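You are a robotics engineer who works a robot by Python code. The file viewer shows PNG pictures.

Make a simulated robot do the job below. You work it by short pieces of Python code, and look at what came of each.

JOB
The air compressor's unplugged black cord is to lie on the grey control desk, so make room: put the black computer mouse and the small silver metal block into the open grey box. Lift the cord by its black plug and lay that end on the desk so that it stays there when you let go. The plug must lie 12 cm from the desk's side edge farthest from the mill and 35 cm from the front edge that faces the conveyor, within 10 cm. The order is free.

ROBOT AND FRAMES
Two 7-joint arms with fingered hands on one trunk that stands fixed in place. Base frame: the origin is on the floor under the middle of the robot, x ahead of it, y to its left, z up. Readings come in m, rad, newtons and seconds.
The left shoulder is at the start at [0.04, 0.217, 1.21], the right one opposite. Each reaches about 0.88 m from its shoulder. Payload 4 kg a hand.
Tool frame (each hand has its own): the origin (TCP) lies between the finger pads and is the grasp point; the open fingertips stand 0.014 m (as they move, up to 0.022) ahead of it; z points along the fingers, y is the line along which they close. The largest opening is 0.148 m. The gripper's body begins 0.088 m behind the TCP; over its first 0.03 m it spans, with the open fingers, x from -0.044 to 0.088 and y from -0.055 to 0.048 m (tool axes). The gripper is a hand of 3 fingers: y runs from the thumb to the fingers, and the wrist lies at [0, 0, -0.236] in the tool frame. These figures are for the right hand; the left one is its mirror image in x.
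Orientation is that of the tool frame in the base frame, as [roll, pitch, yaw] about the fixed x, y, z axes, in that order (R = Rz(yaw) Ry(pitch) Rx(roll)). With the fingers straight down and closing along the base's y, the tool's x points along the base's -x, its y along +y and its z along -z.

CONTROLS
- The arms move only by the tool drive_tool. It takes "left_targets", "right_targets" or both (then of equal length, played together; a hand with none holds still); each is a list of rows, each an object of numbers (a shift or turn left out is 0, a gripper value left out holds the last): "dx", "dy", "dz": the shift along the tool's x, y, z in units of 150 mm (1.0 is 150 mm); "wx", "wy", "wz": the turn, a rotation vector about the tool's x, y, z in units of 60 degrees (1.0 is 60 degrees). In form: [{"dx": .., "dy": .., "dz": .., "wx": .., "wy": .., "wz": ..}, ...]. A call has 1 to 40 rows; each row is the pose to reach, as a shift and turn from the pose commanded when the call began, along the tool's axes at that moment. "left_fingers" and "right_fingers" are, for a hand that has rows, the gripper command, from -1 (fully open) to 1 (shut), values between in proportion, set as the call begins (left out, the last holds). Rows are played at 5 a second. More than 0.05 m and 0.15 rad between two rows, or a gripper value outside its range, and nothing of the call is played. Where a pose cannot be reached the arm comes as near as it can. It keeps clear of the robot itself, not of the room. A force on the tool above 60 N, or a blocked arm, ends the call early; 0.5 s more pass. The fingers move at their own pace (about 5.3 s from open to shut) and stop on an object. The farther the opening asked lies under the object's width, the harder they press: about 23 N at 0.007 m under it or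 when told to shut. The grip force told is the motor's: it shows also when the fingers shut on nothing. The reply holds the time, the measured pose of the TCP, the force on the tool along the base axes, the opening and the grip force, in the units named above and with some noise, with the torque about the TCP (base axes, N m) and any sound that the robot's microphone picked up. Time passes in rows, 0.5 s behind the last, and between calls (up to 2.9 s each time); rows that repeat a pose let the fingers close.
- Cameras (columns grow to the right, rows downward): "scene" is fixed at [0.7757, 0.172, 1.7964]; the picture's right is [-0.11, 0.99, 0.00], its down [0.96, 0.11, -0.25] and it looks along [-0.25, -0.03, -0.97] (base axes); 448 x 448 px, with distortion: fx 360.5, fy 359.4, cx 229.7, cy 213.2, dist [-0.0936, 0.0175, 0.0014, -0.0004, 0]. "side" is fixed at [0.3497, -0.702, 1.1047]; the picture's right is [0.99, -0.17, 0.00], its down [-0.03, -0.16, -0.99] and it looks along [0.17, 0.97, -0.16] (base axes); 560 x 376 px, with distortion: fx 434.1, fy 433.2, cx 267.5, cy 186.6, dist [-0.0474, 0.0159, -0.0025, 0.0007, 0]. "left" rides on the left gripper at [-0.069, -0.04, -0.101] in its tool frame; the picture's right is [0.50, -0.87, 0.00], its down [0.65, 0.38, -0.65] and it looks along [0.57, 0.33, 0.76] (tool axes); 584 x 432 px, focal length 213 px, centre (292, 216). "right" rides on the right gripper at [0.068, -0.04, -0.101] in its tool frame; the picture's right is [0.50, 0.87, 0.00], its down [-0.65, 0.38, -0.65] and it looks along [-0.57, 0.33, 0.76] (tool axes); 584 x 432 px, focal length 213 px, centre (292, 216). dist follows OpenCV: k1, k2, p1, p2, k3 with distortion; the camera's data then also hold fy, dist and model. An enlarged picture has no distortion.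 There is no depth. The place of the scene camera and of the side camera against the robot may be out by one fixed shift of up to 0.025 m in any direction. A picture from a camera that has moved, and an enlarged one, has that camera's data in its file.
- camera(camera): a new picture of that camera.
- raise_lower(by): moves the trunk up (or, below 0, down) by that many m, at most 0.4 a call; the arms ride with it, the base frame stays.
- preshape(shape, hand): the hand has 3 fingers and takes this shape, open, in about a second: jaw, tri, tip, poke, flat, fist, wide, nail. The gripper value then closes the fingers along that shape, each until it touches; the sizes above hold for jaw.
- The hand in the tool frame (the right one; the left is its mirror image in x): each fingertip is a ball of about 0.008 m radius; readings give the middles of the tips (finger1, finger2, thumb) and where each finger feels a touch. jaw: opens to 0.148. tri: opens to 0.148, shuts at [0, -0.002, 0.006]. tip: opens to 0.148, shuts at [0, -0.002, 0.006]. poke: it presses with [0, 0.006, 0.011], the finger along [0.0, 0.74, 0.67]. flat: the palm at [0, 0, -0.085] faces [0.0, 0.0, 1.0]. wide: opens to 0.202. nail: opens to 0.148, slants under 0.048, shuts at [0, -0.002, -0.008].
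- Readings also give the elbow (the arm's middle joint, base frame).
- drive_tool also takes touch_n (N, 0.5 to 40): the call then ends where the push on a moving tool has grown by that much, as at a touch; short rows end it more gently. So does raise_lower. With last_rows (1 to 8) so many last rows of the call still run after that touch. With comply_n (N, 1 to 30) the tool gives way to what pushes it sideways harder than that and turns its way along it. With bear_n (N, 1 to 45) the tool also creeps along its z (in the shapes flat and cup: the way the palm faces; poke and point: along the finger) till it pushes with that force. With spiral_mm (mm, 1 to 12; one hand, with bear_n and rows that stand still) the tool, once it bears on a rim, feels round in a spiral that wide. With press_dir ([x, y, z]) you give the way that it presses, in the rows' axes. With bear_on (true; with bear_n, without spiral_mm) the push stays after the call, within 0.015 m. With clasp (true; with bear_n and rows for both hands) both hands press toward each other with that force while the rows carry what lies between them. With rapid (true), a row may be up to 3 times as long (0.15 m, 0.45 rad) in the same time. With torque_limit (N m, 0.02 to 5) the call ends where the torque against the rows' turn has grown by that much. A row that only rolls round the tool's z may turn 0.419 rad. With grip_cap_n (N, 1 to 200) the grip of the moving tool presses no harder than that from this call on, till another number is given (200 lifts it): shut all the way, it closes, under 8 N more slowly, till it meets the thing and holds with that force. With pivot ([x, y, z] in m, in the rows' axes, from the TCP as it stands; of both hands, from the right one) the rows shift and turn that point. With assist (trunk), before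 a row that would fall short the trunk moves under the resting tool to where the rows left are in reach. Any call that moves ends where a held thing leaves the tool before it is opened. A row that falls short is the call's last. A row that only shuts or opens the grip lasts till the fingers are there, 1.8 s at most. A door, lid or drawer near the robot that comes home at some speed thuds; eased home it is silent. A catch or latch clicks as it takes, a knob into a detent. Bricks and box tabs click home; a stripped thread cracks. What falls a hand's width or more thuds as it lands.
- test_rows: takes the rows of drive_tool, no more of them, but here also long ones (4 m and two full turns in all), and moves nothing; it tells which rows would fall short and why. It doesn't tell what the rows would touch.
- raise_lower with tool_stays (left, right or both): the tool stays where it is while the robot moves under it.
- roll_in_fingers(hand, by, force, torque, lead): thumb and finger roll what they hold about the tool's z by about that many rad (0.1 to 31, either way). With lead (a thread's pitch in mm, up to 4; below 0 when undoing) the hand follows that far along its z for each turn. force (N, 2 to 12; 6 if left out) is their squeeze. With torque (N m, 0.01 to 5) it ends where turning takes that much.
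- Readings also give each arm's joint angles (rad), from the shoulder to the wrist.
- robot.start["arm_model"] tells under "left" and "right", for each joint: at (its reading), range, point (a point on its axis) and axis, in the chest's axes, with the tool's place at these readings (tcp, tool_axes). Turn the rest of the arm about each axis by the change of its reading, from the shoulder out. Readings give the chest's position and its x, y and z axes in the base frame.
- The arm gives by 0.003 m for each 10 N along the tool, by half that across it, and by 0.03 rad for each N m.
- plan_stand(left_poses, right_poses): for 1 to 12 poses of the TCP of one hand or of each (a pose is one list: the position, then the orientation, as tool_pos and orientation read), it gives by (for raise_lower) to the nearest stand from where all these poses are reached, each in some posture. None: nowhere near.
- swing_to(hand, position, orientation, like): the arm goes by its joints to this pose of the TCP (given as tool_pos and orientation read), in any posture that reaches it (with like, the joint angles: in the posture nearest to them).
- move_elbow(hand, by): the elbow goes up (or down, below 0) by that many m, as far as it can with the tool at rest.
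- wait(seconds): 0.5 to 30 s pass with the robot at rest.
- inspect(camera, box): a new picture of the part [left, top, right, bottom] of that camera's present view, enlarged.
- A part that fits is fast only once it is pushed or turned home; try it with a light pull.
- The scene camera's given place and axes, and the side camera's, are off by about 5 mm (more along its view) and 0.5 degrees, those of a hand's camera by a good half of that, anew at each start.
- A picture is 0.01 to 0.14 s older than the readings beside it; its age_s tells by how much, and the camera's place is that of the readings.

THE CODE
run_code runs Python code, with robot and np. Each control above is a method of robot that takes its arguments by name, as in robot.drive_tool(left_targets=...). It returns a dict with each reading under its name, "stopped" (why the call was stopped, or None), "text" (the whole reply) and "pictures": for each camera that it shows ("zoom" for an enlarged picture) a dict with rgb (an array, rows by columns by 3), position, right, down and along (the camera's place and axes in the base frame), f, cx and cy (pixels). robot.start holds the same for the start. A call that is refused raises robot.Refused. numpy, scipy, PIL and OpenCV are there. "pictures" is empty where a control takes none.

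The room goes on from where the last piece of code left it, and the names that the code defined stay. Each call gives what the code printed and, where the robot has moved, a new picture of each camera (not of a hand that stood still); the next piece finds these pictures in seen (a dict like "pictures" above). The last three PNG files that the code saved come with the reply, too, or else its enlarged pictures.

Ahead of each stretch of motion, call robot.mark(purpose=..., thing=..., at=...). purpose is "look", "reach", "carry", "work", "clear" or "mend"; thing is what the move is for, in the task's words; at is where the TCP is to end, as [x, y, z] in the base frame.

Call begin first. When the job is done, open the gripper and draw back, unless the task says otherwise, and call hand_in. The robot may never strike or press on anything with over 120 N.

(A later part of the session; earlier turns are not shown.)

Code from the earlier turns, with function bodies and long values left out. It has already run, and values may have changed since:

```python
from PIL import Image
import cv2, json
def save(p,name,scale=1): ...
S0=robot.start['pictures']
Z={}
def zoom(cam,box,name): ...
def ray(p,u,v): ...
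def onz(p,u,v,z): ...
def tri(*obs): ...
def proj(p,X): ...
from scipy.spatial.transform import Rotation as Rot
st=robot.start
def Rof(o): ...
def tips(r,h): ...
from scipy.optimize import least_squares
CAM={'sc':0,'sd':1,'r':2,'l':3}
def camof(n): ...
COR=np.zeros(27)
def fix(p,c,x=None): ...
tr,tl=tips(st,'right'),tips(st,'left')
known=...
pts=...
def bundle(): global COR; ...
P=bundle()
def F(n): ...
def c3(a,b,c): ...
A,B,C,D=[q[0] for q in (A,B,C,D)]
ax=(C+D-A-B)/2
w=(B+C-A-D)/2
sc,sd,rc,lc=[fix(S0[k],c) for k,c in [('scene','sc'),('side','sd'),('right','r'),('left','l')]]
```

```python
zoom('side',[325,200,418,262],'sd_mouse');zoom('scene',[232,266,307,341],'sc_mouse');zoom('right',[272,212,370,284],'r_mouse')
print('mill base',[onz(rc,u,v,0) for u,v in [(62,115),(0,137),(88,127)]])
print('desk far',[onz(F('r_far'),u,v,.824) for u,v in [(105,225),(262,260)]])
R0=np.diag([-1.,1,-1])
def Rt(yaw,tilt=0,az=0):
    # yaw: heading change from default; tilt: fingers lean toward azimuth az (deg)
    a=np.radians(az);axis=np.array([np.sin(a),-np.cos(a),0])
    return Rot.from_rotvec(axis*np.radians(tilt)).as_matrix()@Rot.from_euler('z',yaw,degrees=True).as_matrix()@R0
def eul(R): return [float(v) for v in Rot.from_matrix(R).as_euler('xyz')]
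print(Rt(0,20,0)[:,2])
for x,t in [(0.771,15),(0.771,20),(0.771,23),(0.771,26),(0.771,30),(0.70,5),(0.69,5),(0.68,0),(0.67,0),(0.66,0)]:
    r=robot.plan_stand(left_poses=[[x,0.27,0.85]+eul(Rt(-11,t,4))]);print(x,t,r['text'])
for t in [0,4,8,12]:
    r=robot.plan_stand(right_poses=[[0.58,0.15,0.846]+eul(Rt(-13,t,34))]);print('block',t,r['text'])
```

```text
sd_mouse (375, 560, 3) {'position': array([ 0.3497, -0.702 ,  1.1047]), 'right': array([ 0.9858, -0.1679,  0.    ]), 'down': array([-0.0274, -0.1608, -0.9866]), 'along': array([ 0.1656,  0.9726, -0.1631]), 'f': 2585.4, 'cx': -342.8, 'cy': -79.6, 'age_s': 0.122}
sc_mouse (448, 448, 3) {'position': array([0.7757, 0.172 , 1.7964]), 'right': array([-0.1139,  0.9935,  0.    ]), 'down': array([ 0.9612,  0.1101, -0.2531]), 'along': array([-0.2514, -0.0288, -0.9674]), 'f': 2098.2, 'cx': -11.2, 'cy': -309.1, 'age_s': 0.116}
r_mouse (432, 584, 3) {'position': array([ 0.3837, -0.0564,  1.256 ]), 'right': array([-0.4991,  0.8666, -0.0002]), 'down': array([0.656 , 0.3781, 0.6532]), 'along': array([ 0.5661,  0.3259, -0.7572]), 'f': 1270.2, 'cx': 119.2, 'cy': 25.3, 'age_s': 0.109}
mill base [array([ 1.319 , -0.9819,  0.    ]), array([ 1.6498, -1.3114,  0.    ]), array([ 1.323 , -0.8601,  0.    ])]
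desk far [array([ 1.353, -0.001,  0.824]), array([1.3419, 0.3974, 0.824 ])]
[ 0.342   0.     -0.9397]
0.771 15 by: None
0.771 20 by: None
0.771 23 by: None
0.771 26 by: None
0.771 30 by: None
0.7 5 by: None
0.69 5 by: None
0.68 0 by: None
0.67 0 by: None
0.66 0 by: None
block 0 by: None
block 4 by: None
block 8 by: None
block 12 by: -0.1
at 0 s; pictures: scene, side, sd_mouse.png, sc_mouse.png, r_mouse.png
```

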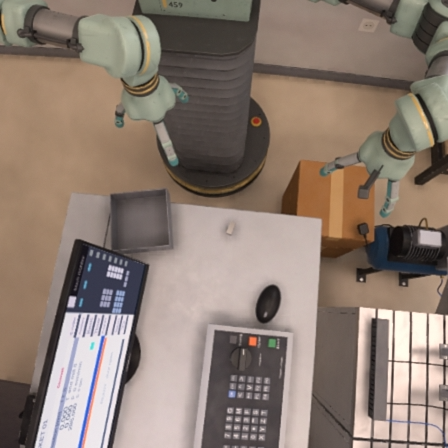

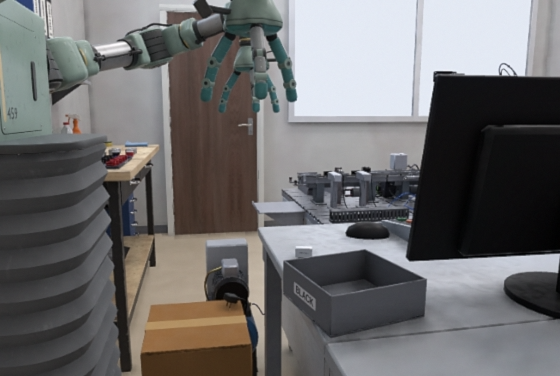

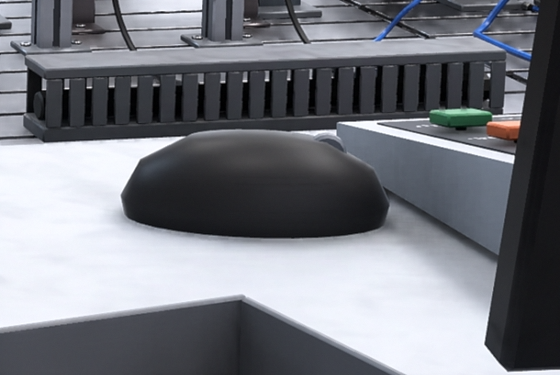

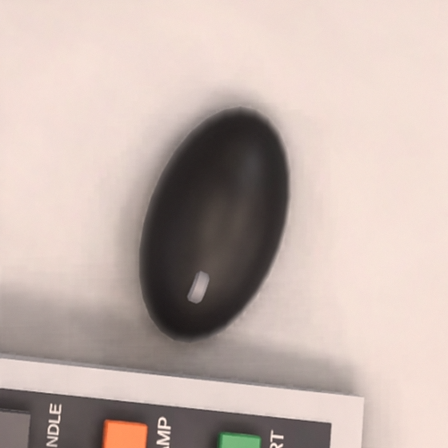

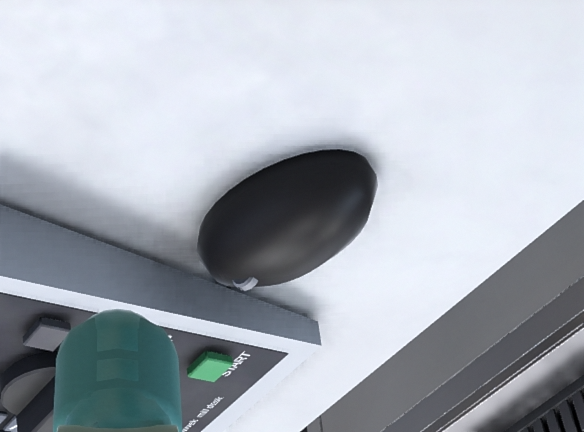

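```python
AM=st['arm_model']
CH0=np.array(st['chest position']);CA=np.array(st['chest axes'])
def fk(h,q,dz=0,full=False):
    m=AM[h];R=np.eye(3);t=np.zeros(3);ps=[]
    for i in range(7):
        p=np.array(m['point'][i]);a=np.array(m['axis'][i]);a=a/np.linalg.norm(a)
        ps.append(R@p+t)
        Ri=Rot.from_rotvec(a*(q[i]-m['at'][i])).as_matrix()
        t=R@(p-Ri@p)+t;R=R@Ri
    W=lambda v:CA.T@v+CH0+[0,0,dz]
    pos=W(R@np.array(m['tcp'])+t);Rr=CA.T@R@np.array(m['tool_axes']).T
    if full: return pos,Rr,np.array([W(v) for v in ps])
    return pos,Rr
for h in ['left','right']:
    p,R,ps=fk(h,st[h+'_joint angles'],full=True);print(p,st[h+'_tool_pos'],R[:,2],ps[[1,3,5]])
for q4 in [0.035,0.2,0.3,0.4,0.5,0.6,0.7,0.8,1.0]:
    q=list(AM['left']['at']);q[3]=q4;ps=fk('left',q,full=True)[2];print(q4,np.linalg.norm(ps[5]-ps[1]))
def ik(h,pos,R,q0,dz=0):
    rg=np.array(AM[h]['range']);q0=np.clip(q0,rg[:,0]+1e-3,rg[:,1]-1e-3)
    def res(q):
        p,Rr=fk(h,q,dz);return np.concatenate([(p-pos)*100,Rot.from_matrix(Rr.T@R).as_rotvec()*25,(q-q0)*0.03])
    s=least_squares(res,q0,bounds=(rg[:,0],rg[:,1]))
    return s.x,np.linalg.norm(s.fun[:3])/100,np.linalg.norm(s.fun[3:6])/25
for x,t in [(0.771,33),(0.771,36),(0.771,40),(0.771,45),(0.771,55),(0.65,0),(0.64,0),(0.63,0),(0.62,0),(0.66,5),(0.68,10)]:
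    r=robot.plan_stand(left_poses=[[x,0.27,0.85]+eul(Rt(-11,t,4))]);print(x,t,r['text'])
```

```text
[0.5015 0.4064 1.1401] [0.5067, 0.4098, 1.1377] [ 0.0035 -0.0009 -1.    ] [[0.0404 0.2159 1.209 ]
 [0.252  0.5032 1.2926]
 [0.5006 0.4065 1.3757]]
[ 0.4473 -0.0192  1.1566] [0.4517, -0.0164, 1.1542] [ 0.0032  0.0014 -1.    ] [[ 0.0404 -0.2172  1.209 ]
 [ 0.3605 -0.2847  1.3741]
 [ 0.4465 -0.0195  1.3923]]
0.035 0.6439307521193443
0.2 0.6458237339944546
0.3 0.644871457437801
0.4 0.6423368477342649
0.5 0.6382265881487009
0.6 0.6325515311241707
0.7 0.6253266874266387
0.8 0.616571212384743
1.0 0.5945656213165972
0.771 33 by: -0.1
0.771 36 by: -0.1
0.771 40 by: -0.1
0.771 45 by: -0.2
0.771 55 by: -0.2
0.65 0 by: -0.1
0.64 0 by: -0.1
0.63 0 by: -0.1
0.62 0 by: -0.1
0.66 5 by: -0.1
0.68 10 by: -0.1
at 0 s; pictures: scene, side
```

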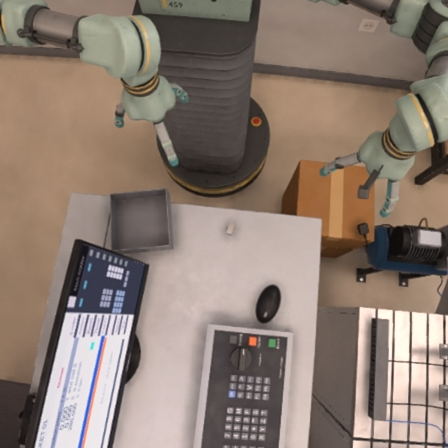

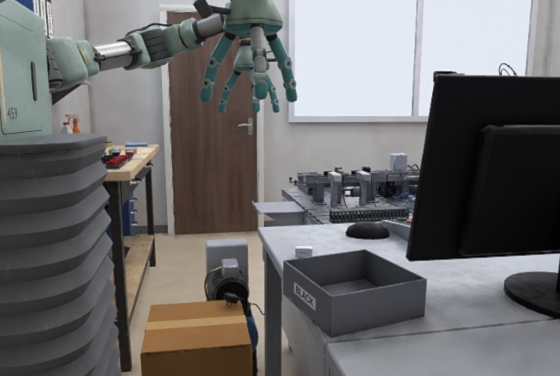

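```python
CMD={h:(np.array(st[h+'_tool_pos']),Rof(st[h+'_orientation'])) for h in ['left','right']}
def rows(h,poses,base=None):
    p0,Rb=base or CMD[h];out=[]
    for p,R in poses:
        d=Rb.T@(np.array(p)-p0)/0.15;w=Rot.from_matrix(Rb.T@R).as_rotvec()/np.radians(60)
        out.append(dict(zip(['dx','dy','dz','wx','wy','wz'],[float(v) for v in list(d)+list(w)])))
    return out
for t in [20,23,25,27,30]:
    r=robot.test_rows(left_targets=rows('left',[([0.771,0.27,0.85+0.14],Rt(-11,t,4))]));print(t,r['text'])
for t in [3,6,9,12]:
    r=robot.test_rows(right_targets=rows('right',[([0.58,0.15,0.85+0.13],Rt(-13,t,34))]));print(t,r['text'])
print(r.keys())
```

```text
20 left hand would fall short: row 1 (row 1: the arm is stretched; short by 0.01 m and 0.017 rad; no clear posture reaches the last pose from here; it does with the tool turned by [-0.052, -0.262, -0.017] rad about the base axes; with assist the robot looks for a place from which the rows are in reach)
left fingertips at the last pose, as now bent (base frame): [[0.844, 0.295, 1.013], [0.713, 0.322, 0.966], [0.757, 0.188, 0.978]]
23 every row is in reach
left fingertips at the last pose, as now bent (base frame): [[0.843, 0.294, 1.017], [0.715, 0.322, 0.963], [0.758, 0.188, 0.977]]
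25 every row is in reach
left fingertips at the last pose, as now bent (base frame): [[0.842, 0.294, 1.02], [0.716, 0.322, 0.962], [0.758, 0.188, 0.977]]
27 every row is in reach
left fingertips at the last pose, as now bent (base frame): [[0.841, 0.294, 1.022], [0.717, 0.322, 0.96], [0.759, 0.188, 0.976]]
30 every row is in reach
left fingertips at the last pose, as now bent (base frame): [[0.839, 0.294, 1.026], [0.718, 0.323, 0.957], [0.76, 0.188, 0.975]]
3 every row is in reach
right fingertips at the last pose, as now bent (base frame): [[0.52, 0.205, 0.975], [0.658, 0.172, 0.98], [0.561, 0.069, 0.973]]
6 every row is in reach
right fingertips at the last pose, as now bent (base frame): [[0.52, 0.205, 0.974], [0.658, 0.172, 0.984], [0.562, 0.069, 0.97]]
9 every row is in reach
right fingertips at the last pose, as now bent (base frame): [[0.521, 0.205, 0.973], [0.658, 0.172, 0.989], [0.562, 0.069, 0.967]]
12 every row is in reach
right fingertips at the last pose, as now bent (base frame): [[0.521, 0.205, 0.972], [0.658, 0.172, 0.993], [0.563, 0.07, 0.964]]
dict_keys(['stopped', 'text', 'every row is in reach', 'right fingertips at the last pose, as now bent (base frame)', 'pictures'])
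at 0 s; pictures: scene, side
```

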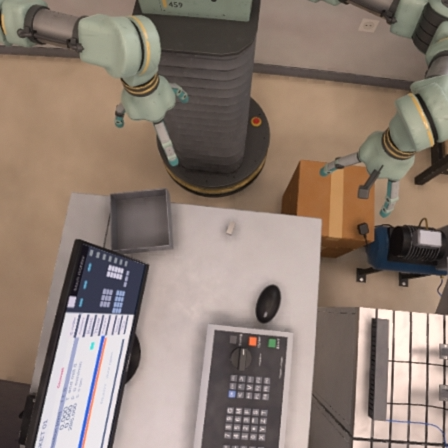

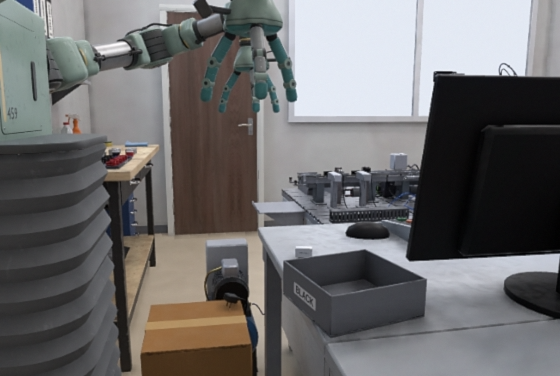

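```python
from scipy.interpolate import PchipInterpolator, CubicSpline
LAST=dict(st)
def gval(w): return float(np.clip(1-w/0.074,-1,1))
def path(h,way,n=None,v=0.2,base=None):
    p0,Rb=base or CMD[h]
    Ps=np.array([p0]+[np.array(w[0],float) for w in way]);Ws=np.array([np.zeros(3)]+[Rot.from_matrix(w[1]@Rb.T).as_rotvec() for w in way])
    seg=np.maximum(np.linalg.norm(np.diff(Ps,axis=0),axis=1),0.33*np.linalg.norm(np.diff(Ws,axis=0),axis=1))+1e-6
    s=np.concatenate([[0],np.cumsum(seg)])
    fP=PchipInterpolator(s,Ps);fW=PchipInterpolator(s,Ws)
    ss=np.linspace(0,s[-1],400)
    L=np.concatenate([[0],np.cumsum(np.maximum(np.linalg.norm(np.diff(fP(ss),axis=0),axis=1),0.33*np.linalg.norm(np.diff(fW(ss),axis=0),axis=1))+1e-9)])
    if n is None: n=int(min(40,max(2,np.ceil(L[-1]/(v*0.2))+2)))
    k=np.arange(n)+0.5;ramp=min(3,n/2);vel=np.minimum(1,np.minimum(k,n-k)/ramp);u=np.cumsum(vel)/vel.sum()
    sk=np.interp(u*L[-1],L,ss)
    return [(fP(a),Rot.from_rotvec(fW(a)).as_matrix()@Rb) for a in sk]
def show(r,h):
    print('stopped:',r['stopped'])
    print('\n'.join(l for l in r['text'].split('\n') if not l.startswith(('left' if h=='right' else 'right')+'_') and not l.startswith('chest axes')))
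def go(h,way,n=None,v=0.2,w=None,hold=0,test=True,**kw):
    ps=path(h,way,n,v);ps+= [ps[-1]]*hold
    a={h+'_targets':rows(h,ps)}
    if test:
        t=robot.test_rows(**a)['text']
        if 'every row is in reach' not in t: print('NOT RUN',t);raise RuntimeError('reach')
    if w is not None: a[h+'_fingers']=gval(w)
    r=robot.drive_tool(**a,**kw);LAST.update(r)
    m=(np.array(r[h+'_tool_pos']),Rof(r[h+'_orientation']))
    CMD[h]=m if (r['stopped'] or 'bear_n' in kw) else ps[-1]
    print('rows',len(ps),'err',m[0]-ps[-1][0],np.degrees(Rot.from_matrix(m[1]@ps[-1][1].T).as_rotvec()))
    show(r,h);return r
def trunk(by,**kw):
    z0=LAST['chest position'][2]
    r=robot.raise_lower(by=by,**kw);LAST.update(r)
    for h in CMD: CMD[h]=(np.array(r[h+'_tool_pos']),Rof(r[h+'_orientation']))
    print(r['text']);return r
BL=np.array([0.5793,0.1456,0.835]);Rb_=Rt(-13,7,34)
gp=BL+Rb_[:,1]*0.0048-Rb_[:,2]*0.012
pre=gp-Rb_[:,2]*0.055
print(gp,pre)
robot.mark(purpose='reach',thing='small silver metal block',at=gp.tolist())
trunk(-0.13)
go('right',[([0.53,0.105,0.965],Rt(-9,5,34)),(pre,Rb_)],n=15,w=0.052);
```

```text
[0.5791 0.1494 0.8473] [0.5736 0.1457 0.9019]
time: 2.2
left_tool_pos: [0.5062, 0.4081, 1.0094]
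left_orientation: [-3.14, -0.002, 3.141]
left_wrist_force: [0.4, 0.1, -0.7]
left_ft_torque: [0.01, -0.02, -0.01]
left_gripper_width: 0.1481
left_grasp_force: 0.1
left_shape: jaw
left_fingertips: [[-0.0712, 0.0406, 0.0057], [0.0714, 0.0408, 0.0063], [-0.0005, -0.0823, 0.0068]]
left_joint angles: [1.958, 0.981, -1.63, 1.44, -2.269, 2.358, -1.97]
left_elbow: [0.2537, 0.5028, 1.1647]
right_tool_pos: [0.4514, -0.0169, 1.0259]
right_orientation: [-3.14, -0.002, 3.142]
right_wrist_force: [-0.1, -0.2, -0.3]
right_ft_torque: [-0.04, -0.04, -0.01]
right_gripper_width: 0.1477
right_grasp_force: 0.1
right_shape: jaw
right_fingertips: [[0.0715, 0.0407, 0.0055], [-0.0702, 0.0417, 0.0058], [-0.0002, -0.0827, 0.0057]]
right_joint angles: [2.058, 0.267, -1.658, 1.632, -1.731, 1.936, 2.292]
right_elbow: [0.3574, -0.2853, 1.2501]
trunk travel left (down, up): [-0.251, 0.255]
chest position: [0.0044, 0.0017, 1.079]
chest axes: [[1.0, 0.0, -0.0044], [0.0, 1.0, -0.0015], [0.0044, 0.0015, 1.0]]
rows 15 err [ 0.0004 -0.0002  0.0015] [-0.3125 -0.0909  0.035 ]
stopped: None
time: 6.4
right_tool_pos: [0.574, 0.1455, 0.9034]
right_orientation: [3.057, 0.086, 2.912]
right_wrist_force: [-0.2, 0.4, -0.3]
right_ft_torque: [0.03, 0.04, -0.01]
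right_gripper_width: 0.0511
right_grasp_force: 0.0
right_shape: jaw
right_fingertips: [[0.0294, 0.017, 0.006], [-0.0284, 0.0173, 0.0055], [0.0001, -0.0349, 0.0064]]
right_joint angles: [1.765, -0.241, -1.749, 0.836, -1.861, 1.705, 2.34]
right_elbow: [0.3797, -0.0998, 1.1406]
right joints allow a turn about the tool's z of: [0.698, -5.236]
trunk travel left (down, up): [-0.251, 0.255]
chest position: [0.0049, 0.0028, 1.08]
at 6 s; pictures: scene, right, left, side
```

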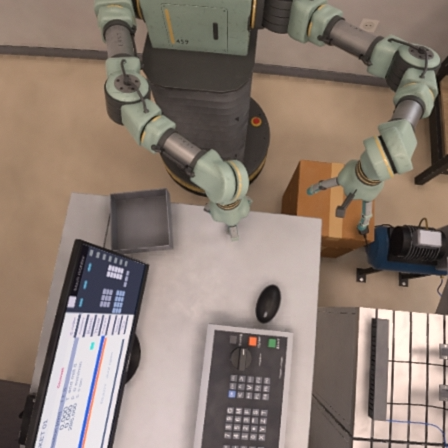

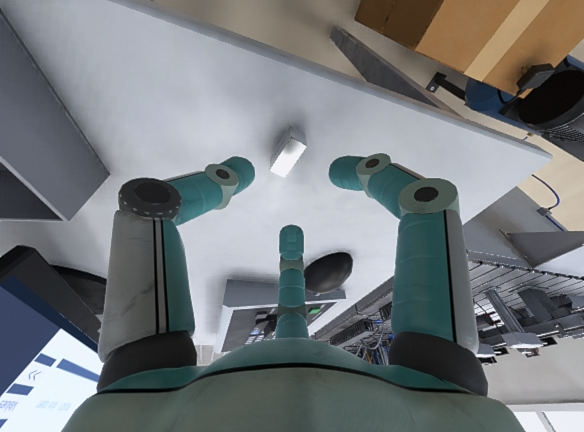

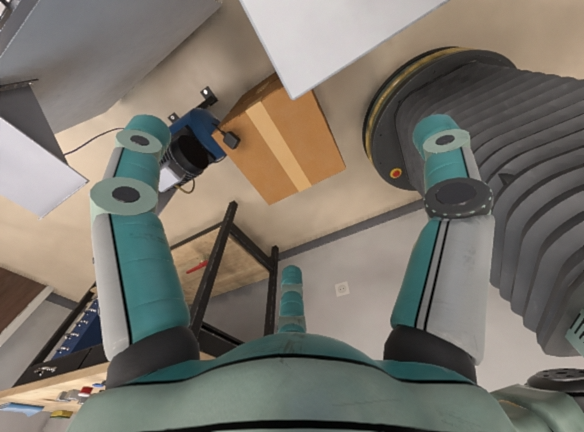

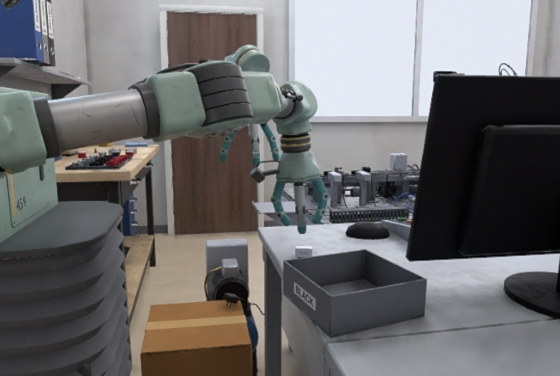

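```python
from PIL import ImageDraw
def overlay(n,Xs,col='red'):
    im=Image.open(n+'.png').convert('RGB');d=ImageDraw.Draw(im)
    for X in Xs:
        u,v=proj(F(n),X);d.ellipse([u-2,v-2,u+2,v+2],fill=col);print(n,np.array(X),round(u,1),round(v,1))
    im.save(n+'.png')
zoom('right',[240,115,338,187],'r_blk');zoom('side',[245,165,385,265],'sd_blk');zoom('right',[440,20,584,150],'r_plug')
cs=[[0.5608, 0.1432, 0.845],[0.5634, 0.1561, 0.845],[0.5979, 0.1481, 0.845],[0.5953, 0.1353, 0.845]]
overlay('r_blk',cs+[c[:2]+[0.825] for c in cs]);overlay('sd_blk',list(tips(LAST,'right')))
```

```text
r_blk (432, 584, 3) {'position': array([0.4861, 0.1158, 0.995 ]), 'right': array([-0.2937,  0.9554,  0.0331]), 'down': array([0.6525, 0.1751, 0.7373]), 'along': array([ 0.6986,  0.2381, -0.6747]), 'f': 1270.2, 'cx': 309.9, 'cy': 603.3, 'age_s': 0.112}
sd_blk (375, 560, 3) {'position': array([ 0.3497, -0.702 ,  1.1047]), 'right': array([ 0.9858, -0.1679,  0.    ]), 'down': array([-0.0274, -0.1608, -0.9866]), 'along': array([ 0.1656,  0.9726, -0.1631]), 'f': 1617.6, 'cx': 102.0, 'cy': 80.6, 'age_s': 0.125}
r_plug (432, 584, 3) {'position': array([0.4861, 0.1158, 0.995 ]), 'right': array([-0.2937,  0.9554,  0.0331]), 'down': array([0.6525, 0.1751, 0.7373]), 'along': array([ 0.6986,  0.2381, -0.6747]), 'f': 708.3, 'cx': -386.3, 'cy': 651.3, 'age_s': 0.112}
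r_blk [0.5608 0.1432 0.845 ] 296.4 145.6
r_blk [0.5634 0.1561 0.845 ] 384.6 189.2
r_blk [0.5979 0.1481 0.845 ] 256.1 379.6
r_blk [0.5953 0.1353 0.845 ] 175.7 346.4
r_blk [0.5608 0.1432 0.825 ] 292.4 74.1
r_blk [0.5634 0.1561 0.825 ] 374.2 116.4
r_blk [0.5979 0.1481 0.825 ] 255.4 302.0
r_blk [0.5953 0.1353 0.825 ] 180.4 269.2
sd_blk [0.5498 0.1691 0.8963] 177.5 210.5
sd_blk [0.6059 0.1562 0.9018] 279.9 202.3
sd_blk [0.5669 0.112  0.8941] 231.7 239.1
at 6 s; pictures: r_plug.png, r_blk.png, sd_blk.png
```

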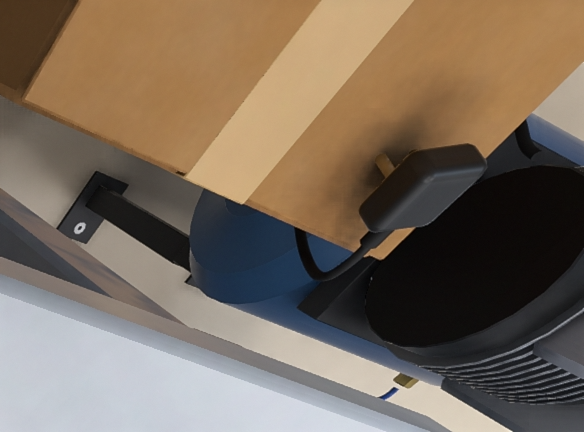

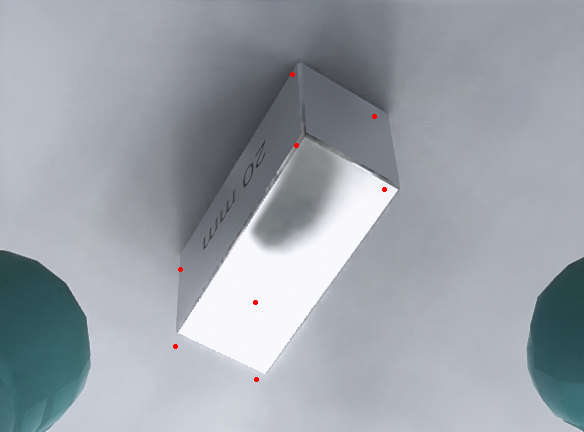

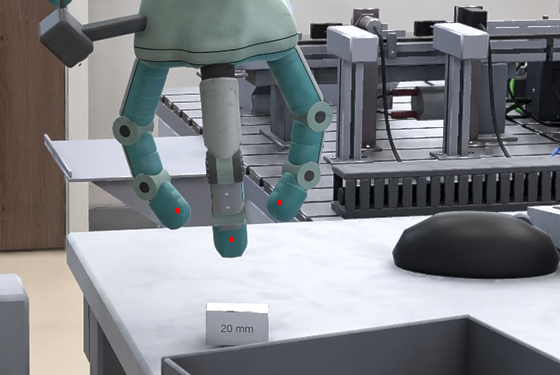

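```python
BL=np.array([0.578,0.1463,0.836])
gp=BL+Rb_[:,1]*0.0048-Rb_[:,2]*0.006;print(gp)
robot.mark(purpose='reach',thing='small silver metal block',at=gp.tolist())
r=go('right',[(gp,Rb_)],n=8,touch_n=4)
if not r['stopped'] or r['right_tool_pos'][2]<0.847:
    r=go('right',[CMD['right']],n=2,w=0.008,grip_cap_n=12,test=False)
```

```text
[0.5785 0.1506 0.8424]
rows 8 err [-0.002  -0.0009  0.0011] [-0.2308  0.0078 -0.0745]
stopped: None
time: 9.4
right_tool_pos: [0.5765, 0.1497, 0.8435]
right_orientation: [3.056, 0.084, 2.91]
right_wrist_force: [-0.1, -0.2, 0.4]
right_ft_torque: [0.01, 0.0, 0.03]
right_gripper_width: 0.0511
right_grasp_force: 0.1
right_shape: jaw
right_fingertips: [[0.0294, 0.017, 0.006], [-0.0284, 0.0173, 0.0055], [0.0001, -0.0349, 0.0064]]
right_joint angles: [1.658, -0.264, -1.777, 0.803, -1.894, 1.618, 2.372]
right_elbow: [0.3867, -0.0917, 1.1038]
right joints allow a turn about the tool's z of: [0.698, -5.236]
trunk travel left (down, up): [-0.251, 0.255]
chest position: [0.005, 0.0029, 1.08]
rows 2 err [-0.0018 -0.0011  0.001 ] [-0.2308  0.0078 -0.0745]
stopped: None
time: 11.3
right_tool_pos: [0.5767, 0.1495, 0.8434]
right_orientation: [3.056, 0.084, 2.91]
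right_wrist_force: [0.5, 1.2, 1.3]
right_mean force: [-0.07, 0.03, 0.19]
right_ft_torque: [-0.01, -0.01, -0.04]
right_gripper_width: 0.0192
right_grasp_force: 12.0
right_shape: jaw
right_fingertips: [[0.0123, 0.0088, 0.0045], [-0.0096, 0.0064, 0.0029], [-0.0002, -0.0179, 0.0055]]
right_touch: [[0.0114, 0.0041, 0.0055], [-0.0077, 0.0009, 0.0042], [-0.0014, -0.0126, 0.0062]]
right_joint angles: [1.658, -0.262, -1.777, 0.805, -1.894, 1.616, 2.372]
right_elbow: [0.3834, -0.0948, 1.1049]
right joints allow a turn about the tool's z of: [0.698, -5.236]
trunk travel left (down, up): [-0.251, 0.255]
chest position: [0.005, 0.0029, 1.08]
at 11 s; pictures: scene, right, side
```

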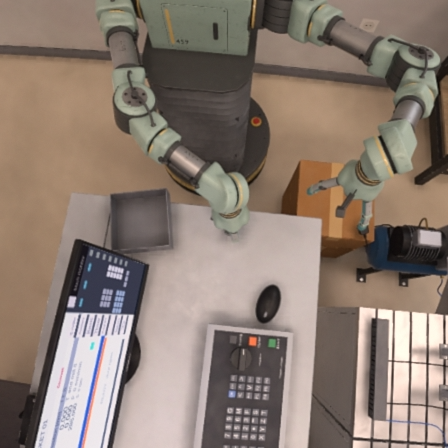

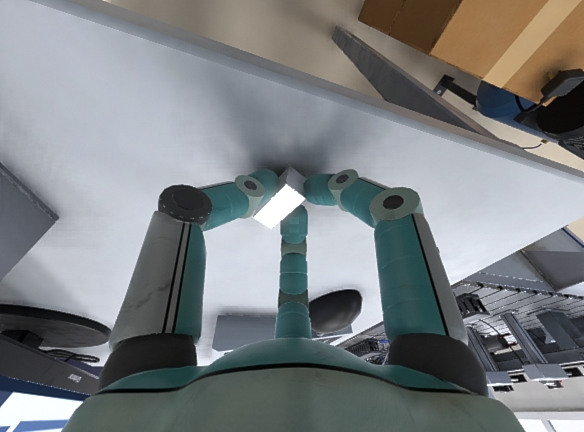

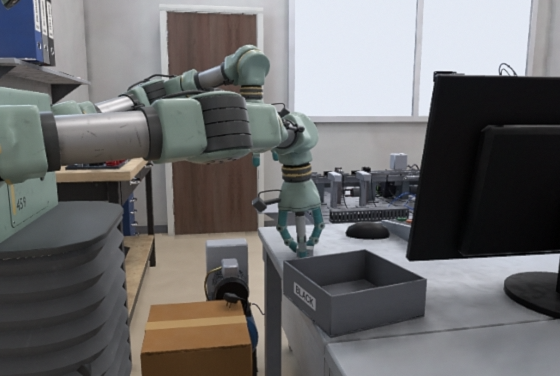

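```python
BC=(P['b1']+P['b2']+P['b3']+P['b4'])/4
dg=(P['b3']-P['b1'])*[1,1,0];dg/=np.linalg.norm(dg)
Rp=Rt(58,18,-32)
pl=BC+dg*0.042;pl[2]=0.848;print(pl)
robot.mark(purpose='carry',thing='small silver metal block',at=pl.tolist())
r=go('right',[([0.578,0.14,0.895],Rt(-8,7,30)),([0.595,0.03,0.93],Rt(18,10,5)),([0.622,-0.10,0.92],Rt(53,17,-29)),(pl+[0,0,0.04],Rp),(pl+[0,0,0.016],Rp)],n=18)
```

```text
[ 0.6266 -0.1203  0.848 ]
rows 18 err [-0.0006  0.0011  0.0018] [0.0293 0.1551 0.0172]
stopped: None
time: 16.2
right_tool_pos: [0.626, -0.1192, 0.8658]
right_orientation: [-2.83, -0.001, -2.129]
right_wrist_force: [-0.4, 0.5, -0.4]
right_ft_torque: [0.0, 0.01, 0.0]
right_gripper_width: 0.0194
right_grasp_force: 12.7
right_shape: jaw
right_fingertips: [[0.0133, 0.0079, 0.0032], [-0.0106, 0.0053, 0.0043], [-0.0002, -0.0179, 0.0055]]
right_touch: [[0.0112, 0.0024, 0.005], [-0.0106, 0.0013, 0.0045], [-0.001, -0.0128, 0.0052]]
right_joint angles: [1.85, 0.279, -2.026, 1.384, -1.993, 1.511, 1.204]
right_elbow: [0.3875, -0.2912, 1.1652]
right joints allow a turn about the tool's z of: [2.269, -4.189]
trunk travel left (down, up): [-0.251, 0.255]
chest position: [0.0066, 0.0017, 1.0784]
at 16 s; pictures: scene, right, side
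```

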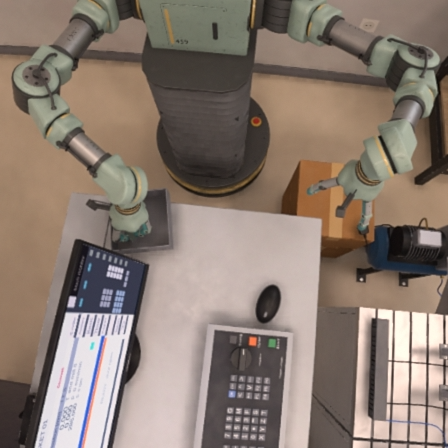

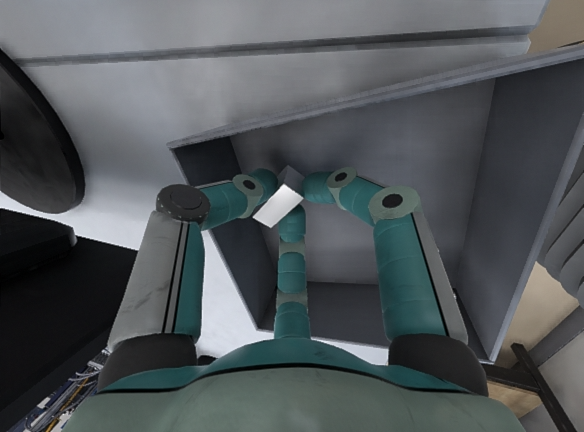

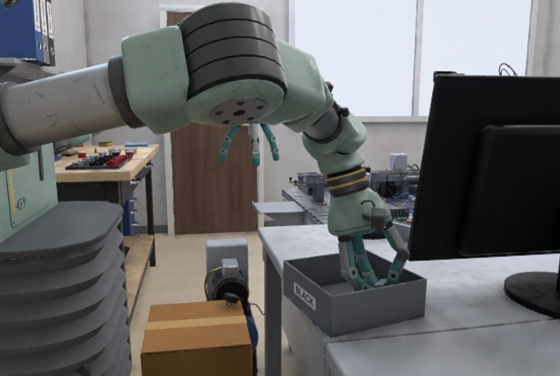

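```python
r=go('right',[(pl+[0,0,-0.002],Rp)],n=5,touch_n=2.5)
robot.mark(purpose='clear',thing='small silver metal block',at=[0.40,-0.30,1.12])
r=go('right',[CMD['right']],n=1,w=0.036,test=False)
```

```text
rows 5 err [ 0.0007 -0.0006  0.0017] [-0.0679  0.2158  0.0171]
stopped: None
time: 17.8
right_tool_pos: [0.6273, -0.1209, 0.8477]
right_orientation: [-2.83, -0.003, -2.129]
right_wrist_force: [0.3, -0.6, 0.2]
right_ft_torque: [-0.02, 0.03, -0.01]
right_gripper_width: 0.0194
right_grasp_force: 11.7
right_shape: jaw
right_fingertips: [[0.0133, 0.0079, 0.0032], [-0.0106, 0.0053, 0.0043], [-0.0002, -0.0179, 0.0055]]
right_touch: [[0.0115, 0.0024, 0.0049], [-0.0106, 0.0001, 0.0039], [-0.001, -0.0134, 0.0062]]
right_joint angles: [1.817, 0.279, -2.032, 1.381, -2.012, 1.487, 1.225]
right_elbow: [0.3894, -0.296, 1.1561]
right joints allow a turn about the tool's z of: [2.269, -4.189]
trunk travel left (down, up): [-0.251, 0.255]
chest position: [0.0066, 0.0017, 1.0784]
rows 1 err [-0.      0.0004  0.003 ] [0.0293 0.1551 0.0172]
stopped: None
time: 19.4
right_tool_pos: [0.6266, -0.1199, 0.849]
right_orientation: [-2.83, -0.001, -2.129]
right_wrist_force: [1.0, -0.2, 1.9]
right_mean force: [-0.22, -0.08, 0.42]
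right_ft_torque: [0.01, 0.0, -0.01]
right_gripper_width: 0.0352
right_grasp_force: 0.1
right_shape: jaw
right_fingertips: [[0.0217, 0.0128, 0.0061], [-0.0222, 0.0126, 0.0064], [0.0001, -0.0268, 0.0059]]
right_touch: [[0.0192, 0.0157, 0.0147], [-0.0177, 0.0164, 0.0149], -]
right_joint angles: [1.819, 0.278, -2.032, 1.379, -2.011, 1.487, 1.223]
right_elbow: [0.3894, -0.296, 1.1561]
right joints allow a turn about the tool's z of: [2.269, -4.189]
trunk travel left (down, up): [-0.251, 0.255]
chest position: [0.0063, 0.0017, 1.0784]
at 19 s; pictures: scene, right, side
```

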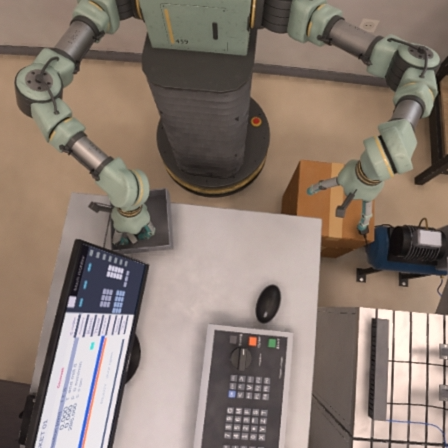

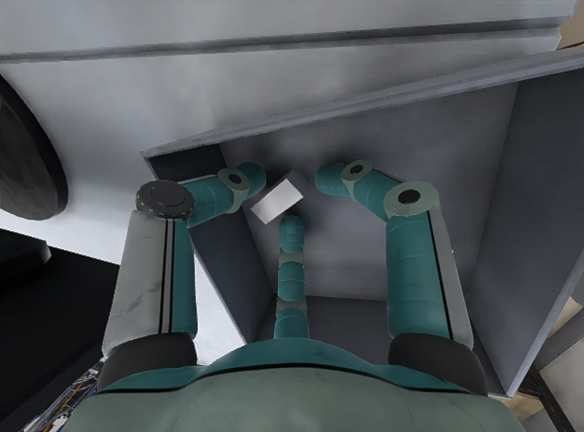

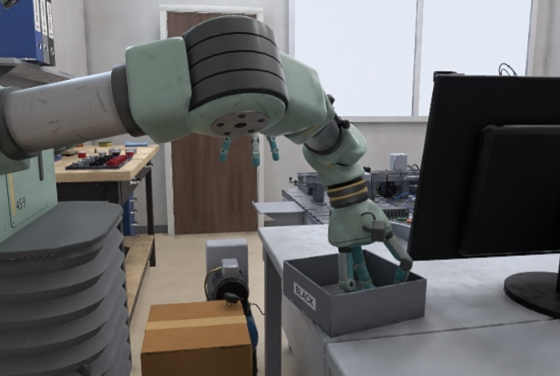

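```python
robot.mark(purpose='clear',thing='small silver metal block',at=[0.42,-0.34,1.10])
r=go('right',[([0.612,-0.112,0.925],Rp)],n=5)
r=go('right',[([0.55,-0.17,1.0],Rt(52,14,-28)),([0.42,-0.34,1.10],Rt(35,5,-20))],n=13,w=0.148)
```

```text
rows 5 err [-0.002  -0.0022  0.0016] [0.0293 0.1551 0.0172]
stopped: None
time: 20.9
right_tool_pos: [0.61, -0.1142, 0.9266]
right_orientation: [-2.83, -0.001, -2.129]
right_wrist_force: [0.5, -0.2, -0.3]
right_ft_torque: [0.01, 0.0, 0.0]
right_gripper_width: 0.0363
right_grasp_force: 0.0
right_shape: jaw
right_fingertips: [[0.0217, 0.0128, 0.0062], [-0.0217, 0.0126, 0.0047], [0.0001, -0.0268, 0.0059]]
right_joint angles: [1.967, 0.29, -2.002, 1.435, -1.943, 1.604, 1.166]
right_elbow: [0.3735, -0.2942, 1.2044]
right joints allow a turn about the tool's z of: [2.269, -4.189]
trunk travel left (down, up): [-0.251, 0.255]
chest position: [0.0064, 0.0017, 1.0784]
rows 13 err [-0.0008 -0.0015  0.0019] [ 0.2177  0.0835 -0.1068]
stopped: None
time: 24.0
right_tool_pos: [0.4192, -0.3415, 1.1019]
right_orientation: [-3.074, 0.051, -2.531]
right_wrist_force: [0.6, 0.4, -0.2]
right_ft_torque: [0.01, -0.01, 0.02]
right_gripper_width: 0.1473
right_grasp_force: 0.2
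right_shape: jaw
right_fingertips: [[0.0708, 0.0417, 0.0062], [-0.0713, 0.0405, 0.0056], [0.0007, -0.0821, 0.0064]]
right_joint angles: [2.559, 0.955, -2.098, 1.787, -1.806, 2.143, 0.948]
right_elbow: [0.183, -0.5011, 1.2657]
right joints allow a turn about the tool's z of: [2.094, -3.84]
trunk travel left (down, up): [-0.251, 0.255]
chest position: [0.0046, -0.0005, 1.0803]
at 24 s; pictures: scene, right, side
```

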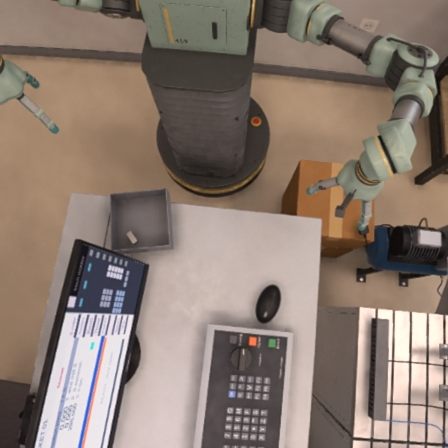

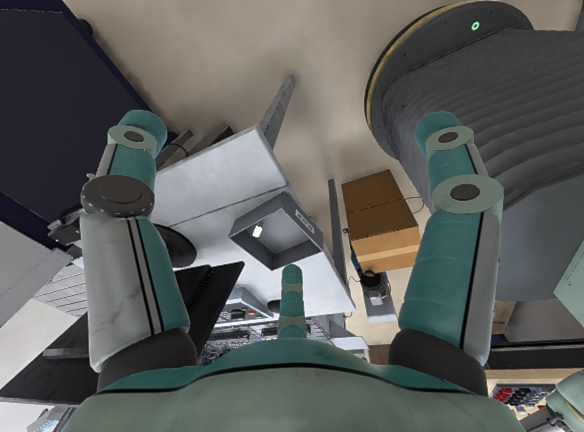

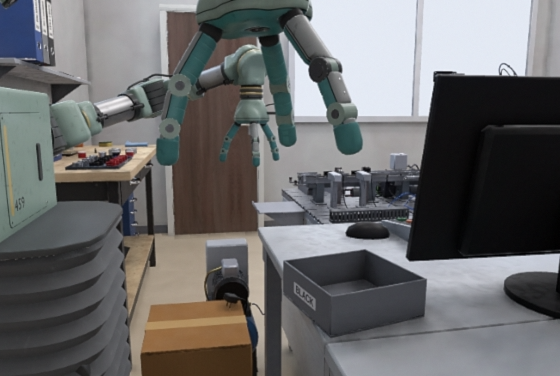

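```python
zoom('right',[300,160,480,320],'r_cord');zoom('left',[130,60,370,230],'l_cord');zoom('scene',[90,170,200,280],'sc_box2')
print('panel corner',tri((F('sc_mouse'),363,397),(F('sd_mouse'),337,122),(F('r_mouse'),322,345)))
print('panel edge',[onz(F('sc_mouse'),0,354,z) for z in (.86,.87,.88)])
o,d=ray(F('sd_mouse'),505,170);print(o+d*(0.836-o[0])/d[0])
o,d=ray(F('r_mouse'),0,253);print(o+d*(0.836-o[0])/d[0])
print('green',tri((F('sd_mouse'),461,113),(F('r_mouse'),210,368)))
# mouse outline
g=np.asarray(Z['sc_mouse']['rgb']).astype(float).mean(2);m=(g<120).astype(np.uint8);m[350:]=0
c=max(cv2.findContours(m,cv2.RETR_EXTERNAL,cv2.CHAIN_APPROX_NONE)[0],key=len)[:,0]
W=np.array([onz(F('sc_mouse'),u,v,0.833) for u,v in c])
print(cv2.fitEllipse((W[:,:2]*1000).astype(np.float32)))
for u,v in [(122,197),(126,216),(139,160),(190,134),(255,129),(345,150),(375,170),(389,203),(385,224)]:
    o,d=ray(F('sd_mouse'),u,v);n=np.array([0.19,0.98,0]);t=((np.array([0.771,0.266,0])-o)@n)/(d@n);print(u,v,o+d*t)
```

```text
r_cord (432, 584, 3) {'position': array([ 0.3766, -0.4098,  1.201 ]), 'right': array([-0.9026,  0.4226, -0.0821]), 'down': array([0.2684, 0.7016, 0.6601]), 'along': array([ 0.3365,  0.5738, -0.7467]), 'f': 575.5, 'cx': 27.4, 'cy': 151.2, 'age_s': 0.126}
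l_cord (432, 584, 3) {'position': array([0.5744, 0.3674, 1.1093]), 'right': array([-0.5002, -0.8659,  0.0012]), 'down': array([-0.6536,  0.3785,  0.6554]), 'along': array([-0.5679,  0.327 , -0.7553]), 'f': 518.7, 'cx': 394.2, 'cy': 388.8, 'age_s': 0.107}
sc_box2 (448, 448, 3) {'position': array([0.7757, 0.172 , 1.7964]), 'right': array([-0.1139,  0.9935,  0.    ]), 'down': array([ 0.9612,  0.1101, -0.2531]), 'along': array([-0.2514, -0.0288, -0.9674]), 'f': 1438.6, 'cx': 566.5, 'cy': 176.2, 'age_s': 0.1}
panel corner (array([0.8376, 0.3362, 0.8446]), [0.0005, 0.0004, 0.0005])
panel edge [array([0.837 , 0.1759, 0.86  ]), array([0.8364, 0.1758, 0.87  ]), array([0.8359, 0.1757, 0.88  ])]
[0.836  0.1844 0.8637]
[0.836  0.1392 0.8608]
green (array([0.8663, 0.2803, 0.8612]), [0.0003, 0.0003])
((772.7040405273438, 265.65032958984375), (60.15150451660156, 110.9365463256836), 75.12812042236328)
122 197 [0.7176 0.2763 0.8334]
126 216 [0.7195 0.276  0.8254]
139 160 [0.724  0.2751 0.849 ]
190 134 [0.744  0.2712 0.86  ]
255 129 [0.7697 0.2662 0.8622]
345 150 [0.8058 0.2592 0.8536]
375 170 [0.8181 0.2569 0.8453]
389 203 [0.8243 0.2557 0.8314]
385 224 [0.8231 0.2559 0.8225]
at 24 s; pictures: r_cord.png, l_cord.png, sc_box2.png
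```

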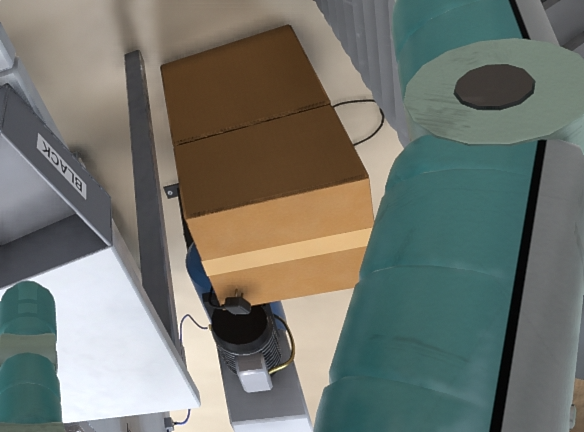

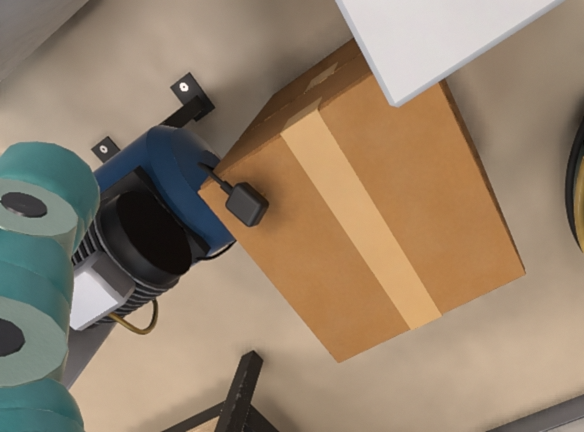

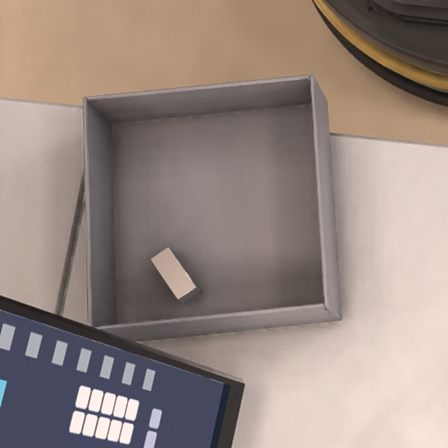

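```python
im=Image.fromarray(np.asarray(S0['right']['rgb']).astype(np.uint8)).crop((340,30,520,200)).resize((900,850),Image.BICUBIC);im.save('a.png')
print(tri((F('r_cord'),382,108),(rc,470,54)))
print([onz(F('r_cord'),u,v,0.003) for u,v in [(334,104),(372,100),(383,116),(355,145)]])
print([onz(rc,u,v,0.003) for u,v in [(454,59),(465,52),(475,62),(471,74)]])
print('block',[onz(F('sc_box2'),u,v,.849) for u,v in [(151,258),(167,248),(196,288),(180,299)]])
print('box',[onz(F('sc_box2'),u,v,.8845) for u,v in [(312,76),(84,98),(91,327),(326,305)]])
print('cord by tank',tri((F('sc_plug'),220,128),(F('l_plug'),300,277)),tri((F('sc_plug'),190,118),(F('l_plug'),325,277)),tri((F('sc_plug'),153,126),(F('l_plug'),350,253)))
print('cord from plug',tri((F('sd_plug'),304,240),(F('r_plug'),318,276)),tri((F('sd_plug'),297,278),(F('r_plug'),299,232)))
```

```text
(array([ 0.0224,  0.7279, -0.029 ]), [0.0005, 0.0005])
[array([0.1357, 0.6442, 0.003 ]), array([0.052 , 0.6642, 0.003 ]), array([0.0315, 0.7252, 0.003 ]), array([0.1017, 0.8003, 0.003 ])]
[array([0.0802, 0.661 , 0.003 ]), array([0.0381, 0.681 , 0.003 ]), array([0.0369, 0.759 , 0.003 ]), array([0.075 , 0.7895, 0.003 ])]
block [array([ 0.6282, -0.1374,  0.849 ]), array([ 0.6201, -0.1278,  0.849 ]), array([ 0.6452, -0.1033,  0.849 ]), array([ 0.6539, -0.1127,  0.849 ])]
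box [array([ 0.498 , -0.0404,  0.8845]), array([ 0.5305, -0.1913,  0.8845]), array([ 0.6832, -0.1566,  0.8845]), array([ 0.6521, -0.0071,  0.8845])]
cord by tank (array([0.4106, 0.7877, 0.4033]), [0.0009, 0.0009]) (array([0.4003, 0.7585, 0.4051]), [0.0036, 0.0036]) (array([0.3828, 0.7659, 0.2865]), [0.0041, 0.0041])
cord from plug (array([0.5156, 0.6559, 0.4893]), [0.0016, 0.0016]) (array([0.5034, 0.6413, 0.4613]), [0.0055, 0.0055])
at 24 s; pictures: a.png
```

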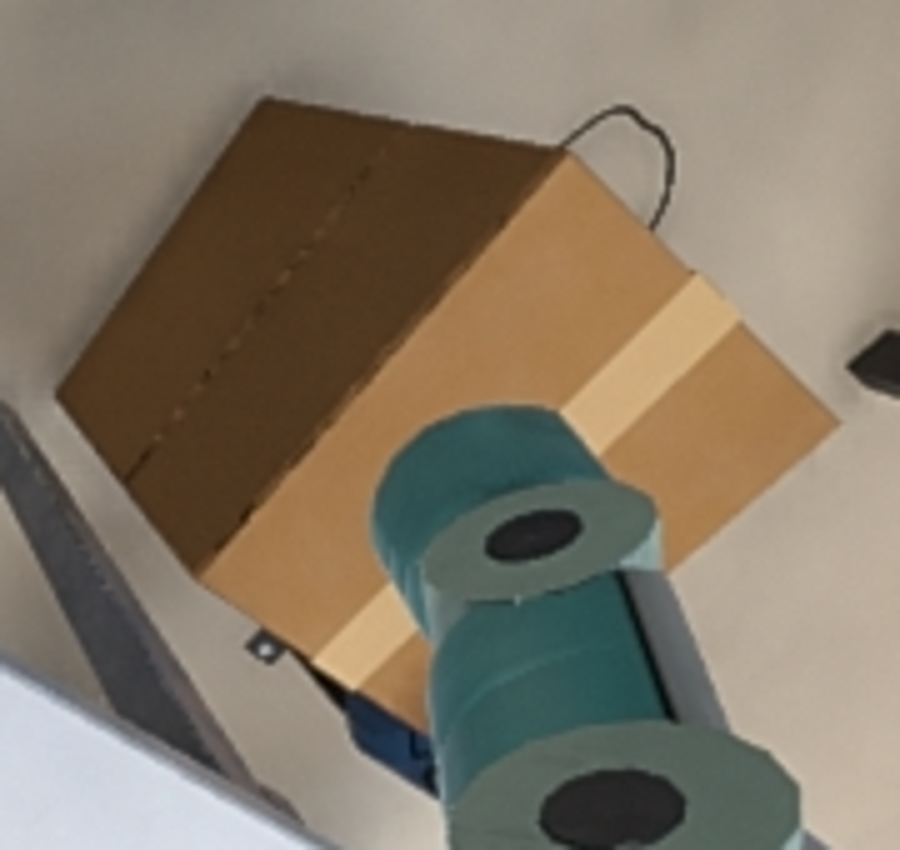

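```python
Rm=Rt(75,37,-15)
MP=np.array([0.772,0.266,0.8375])
gm=MP-Rm@np.array([0,0.021,0.006]);prem=gm-Rm[:,2]*0.055
print(gm,prem,Rm)
CMD['left']=(np.array(LAST['left_tool_pos']),Rof(LAST['left_orientation']))
q=np.array(LAST['left_joint angles'])
way=[([0.65,0.33,0.975],Rt(48,23,-15)),(prem,Rm)]
for p,R in path('left',way,n=16)[1::2]+[(gm,Rm)]:
    q,e1,e2=ik('left',p,R,q,-0.129);print(q.round(2),round(e1,4),fk('left',q,-0.129,True)[2][3])
robot.mark(purpose='reach',thing='black computer mouse',at=gm.tolist())
r=go('left',way,n=16,w=0.096)
```

```text
[0.7847 0.2626 0.8549] [0.7527 0.2712 0.8989] [[-0.2588 -0.7714  0.5813]
 [-0.9659  0.2067 -0.1558]
 [-0.     -0.6018 -0.7986]]
[ 1.92  0.96 -1.59  1.42 -2.27  2.32 -1.88] 0.0 [0.2596 0.4989 1.1585]
[ 1.83  0.94 -1.47  1.41 -2.28  2.23 -1.63] 0.0 [0.2715 0.4927 1.1454]
[ 1.74  0.9  -1.35  1.38 -2.31  2.12 -1.35] 0.0 [0.2867 0.483  1.1282]
[ 1.64  0.84 -1.25  1.35 -2.35  2.01 -1.09] 0.0 [0.3037 0.4691 1.1087]
[ 1.55  0.77 -1.15  1.3  -2.4   1.89 -0.83] 0.0 [0.3225 0.4497 1.0876]
[ 1.45  0.68 -1.05  1.23 -2.46  1.74 -0.58] 0.0 [0.3399 0.4259 1.0572]
[ 1.34  0.59 -0.96  1.14 -2.52  1.56 -0.37] 0.0 [0.3534 0.3979 1.0236]
[ 1.3   0.55 -0.92  1.09 -2.54  1.49 -0.3 ] 0.0 [0.3581 0.3853 1.0118]
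[ 1.29  0.42 -0.89  0.82 -2.52  1.33 -0.38] 0.0 [0.375  0.3439 1.0026]
rows 16 err [-0.0005 -0.0001  0.0009] [0.1429 0.0911 0.1488]
stopped: None
time: 27.7
left_tool_pos: [0.7522, 0.2711, 0.8998]
left_orientation: [-2.498, 0.002, -1.83]
left_wrist_force: [0.2, -1.0, 0.5]
left_ft_torque: [0.02, 0.0, 0.01]
left_gripper_width: 0.0966
left_grasp_force: 0.2
left_shape: jaw
left_fingertips: [[-0.0486, 0.0275, 0.0056], [0.0475, 0.0279, 0.0067], [-0.0002, -0.0567, 0.0059]]
left_joint angles: [1.309, 0.564, -0.932, 1.121, -2.538, 1.494, -0.283]
left_elbow: [0.3552, 0.3909, 1.0151]
left joints allow a turn about the tool's z of: [2.967, -3.491]
trunk travel left (down, up): [-0.251, 0.255]
chest position: [0.0051, -0.0004, 1.08]
at 28 s; pictures: scene, left, side
```

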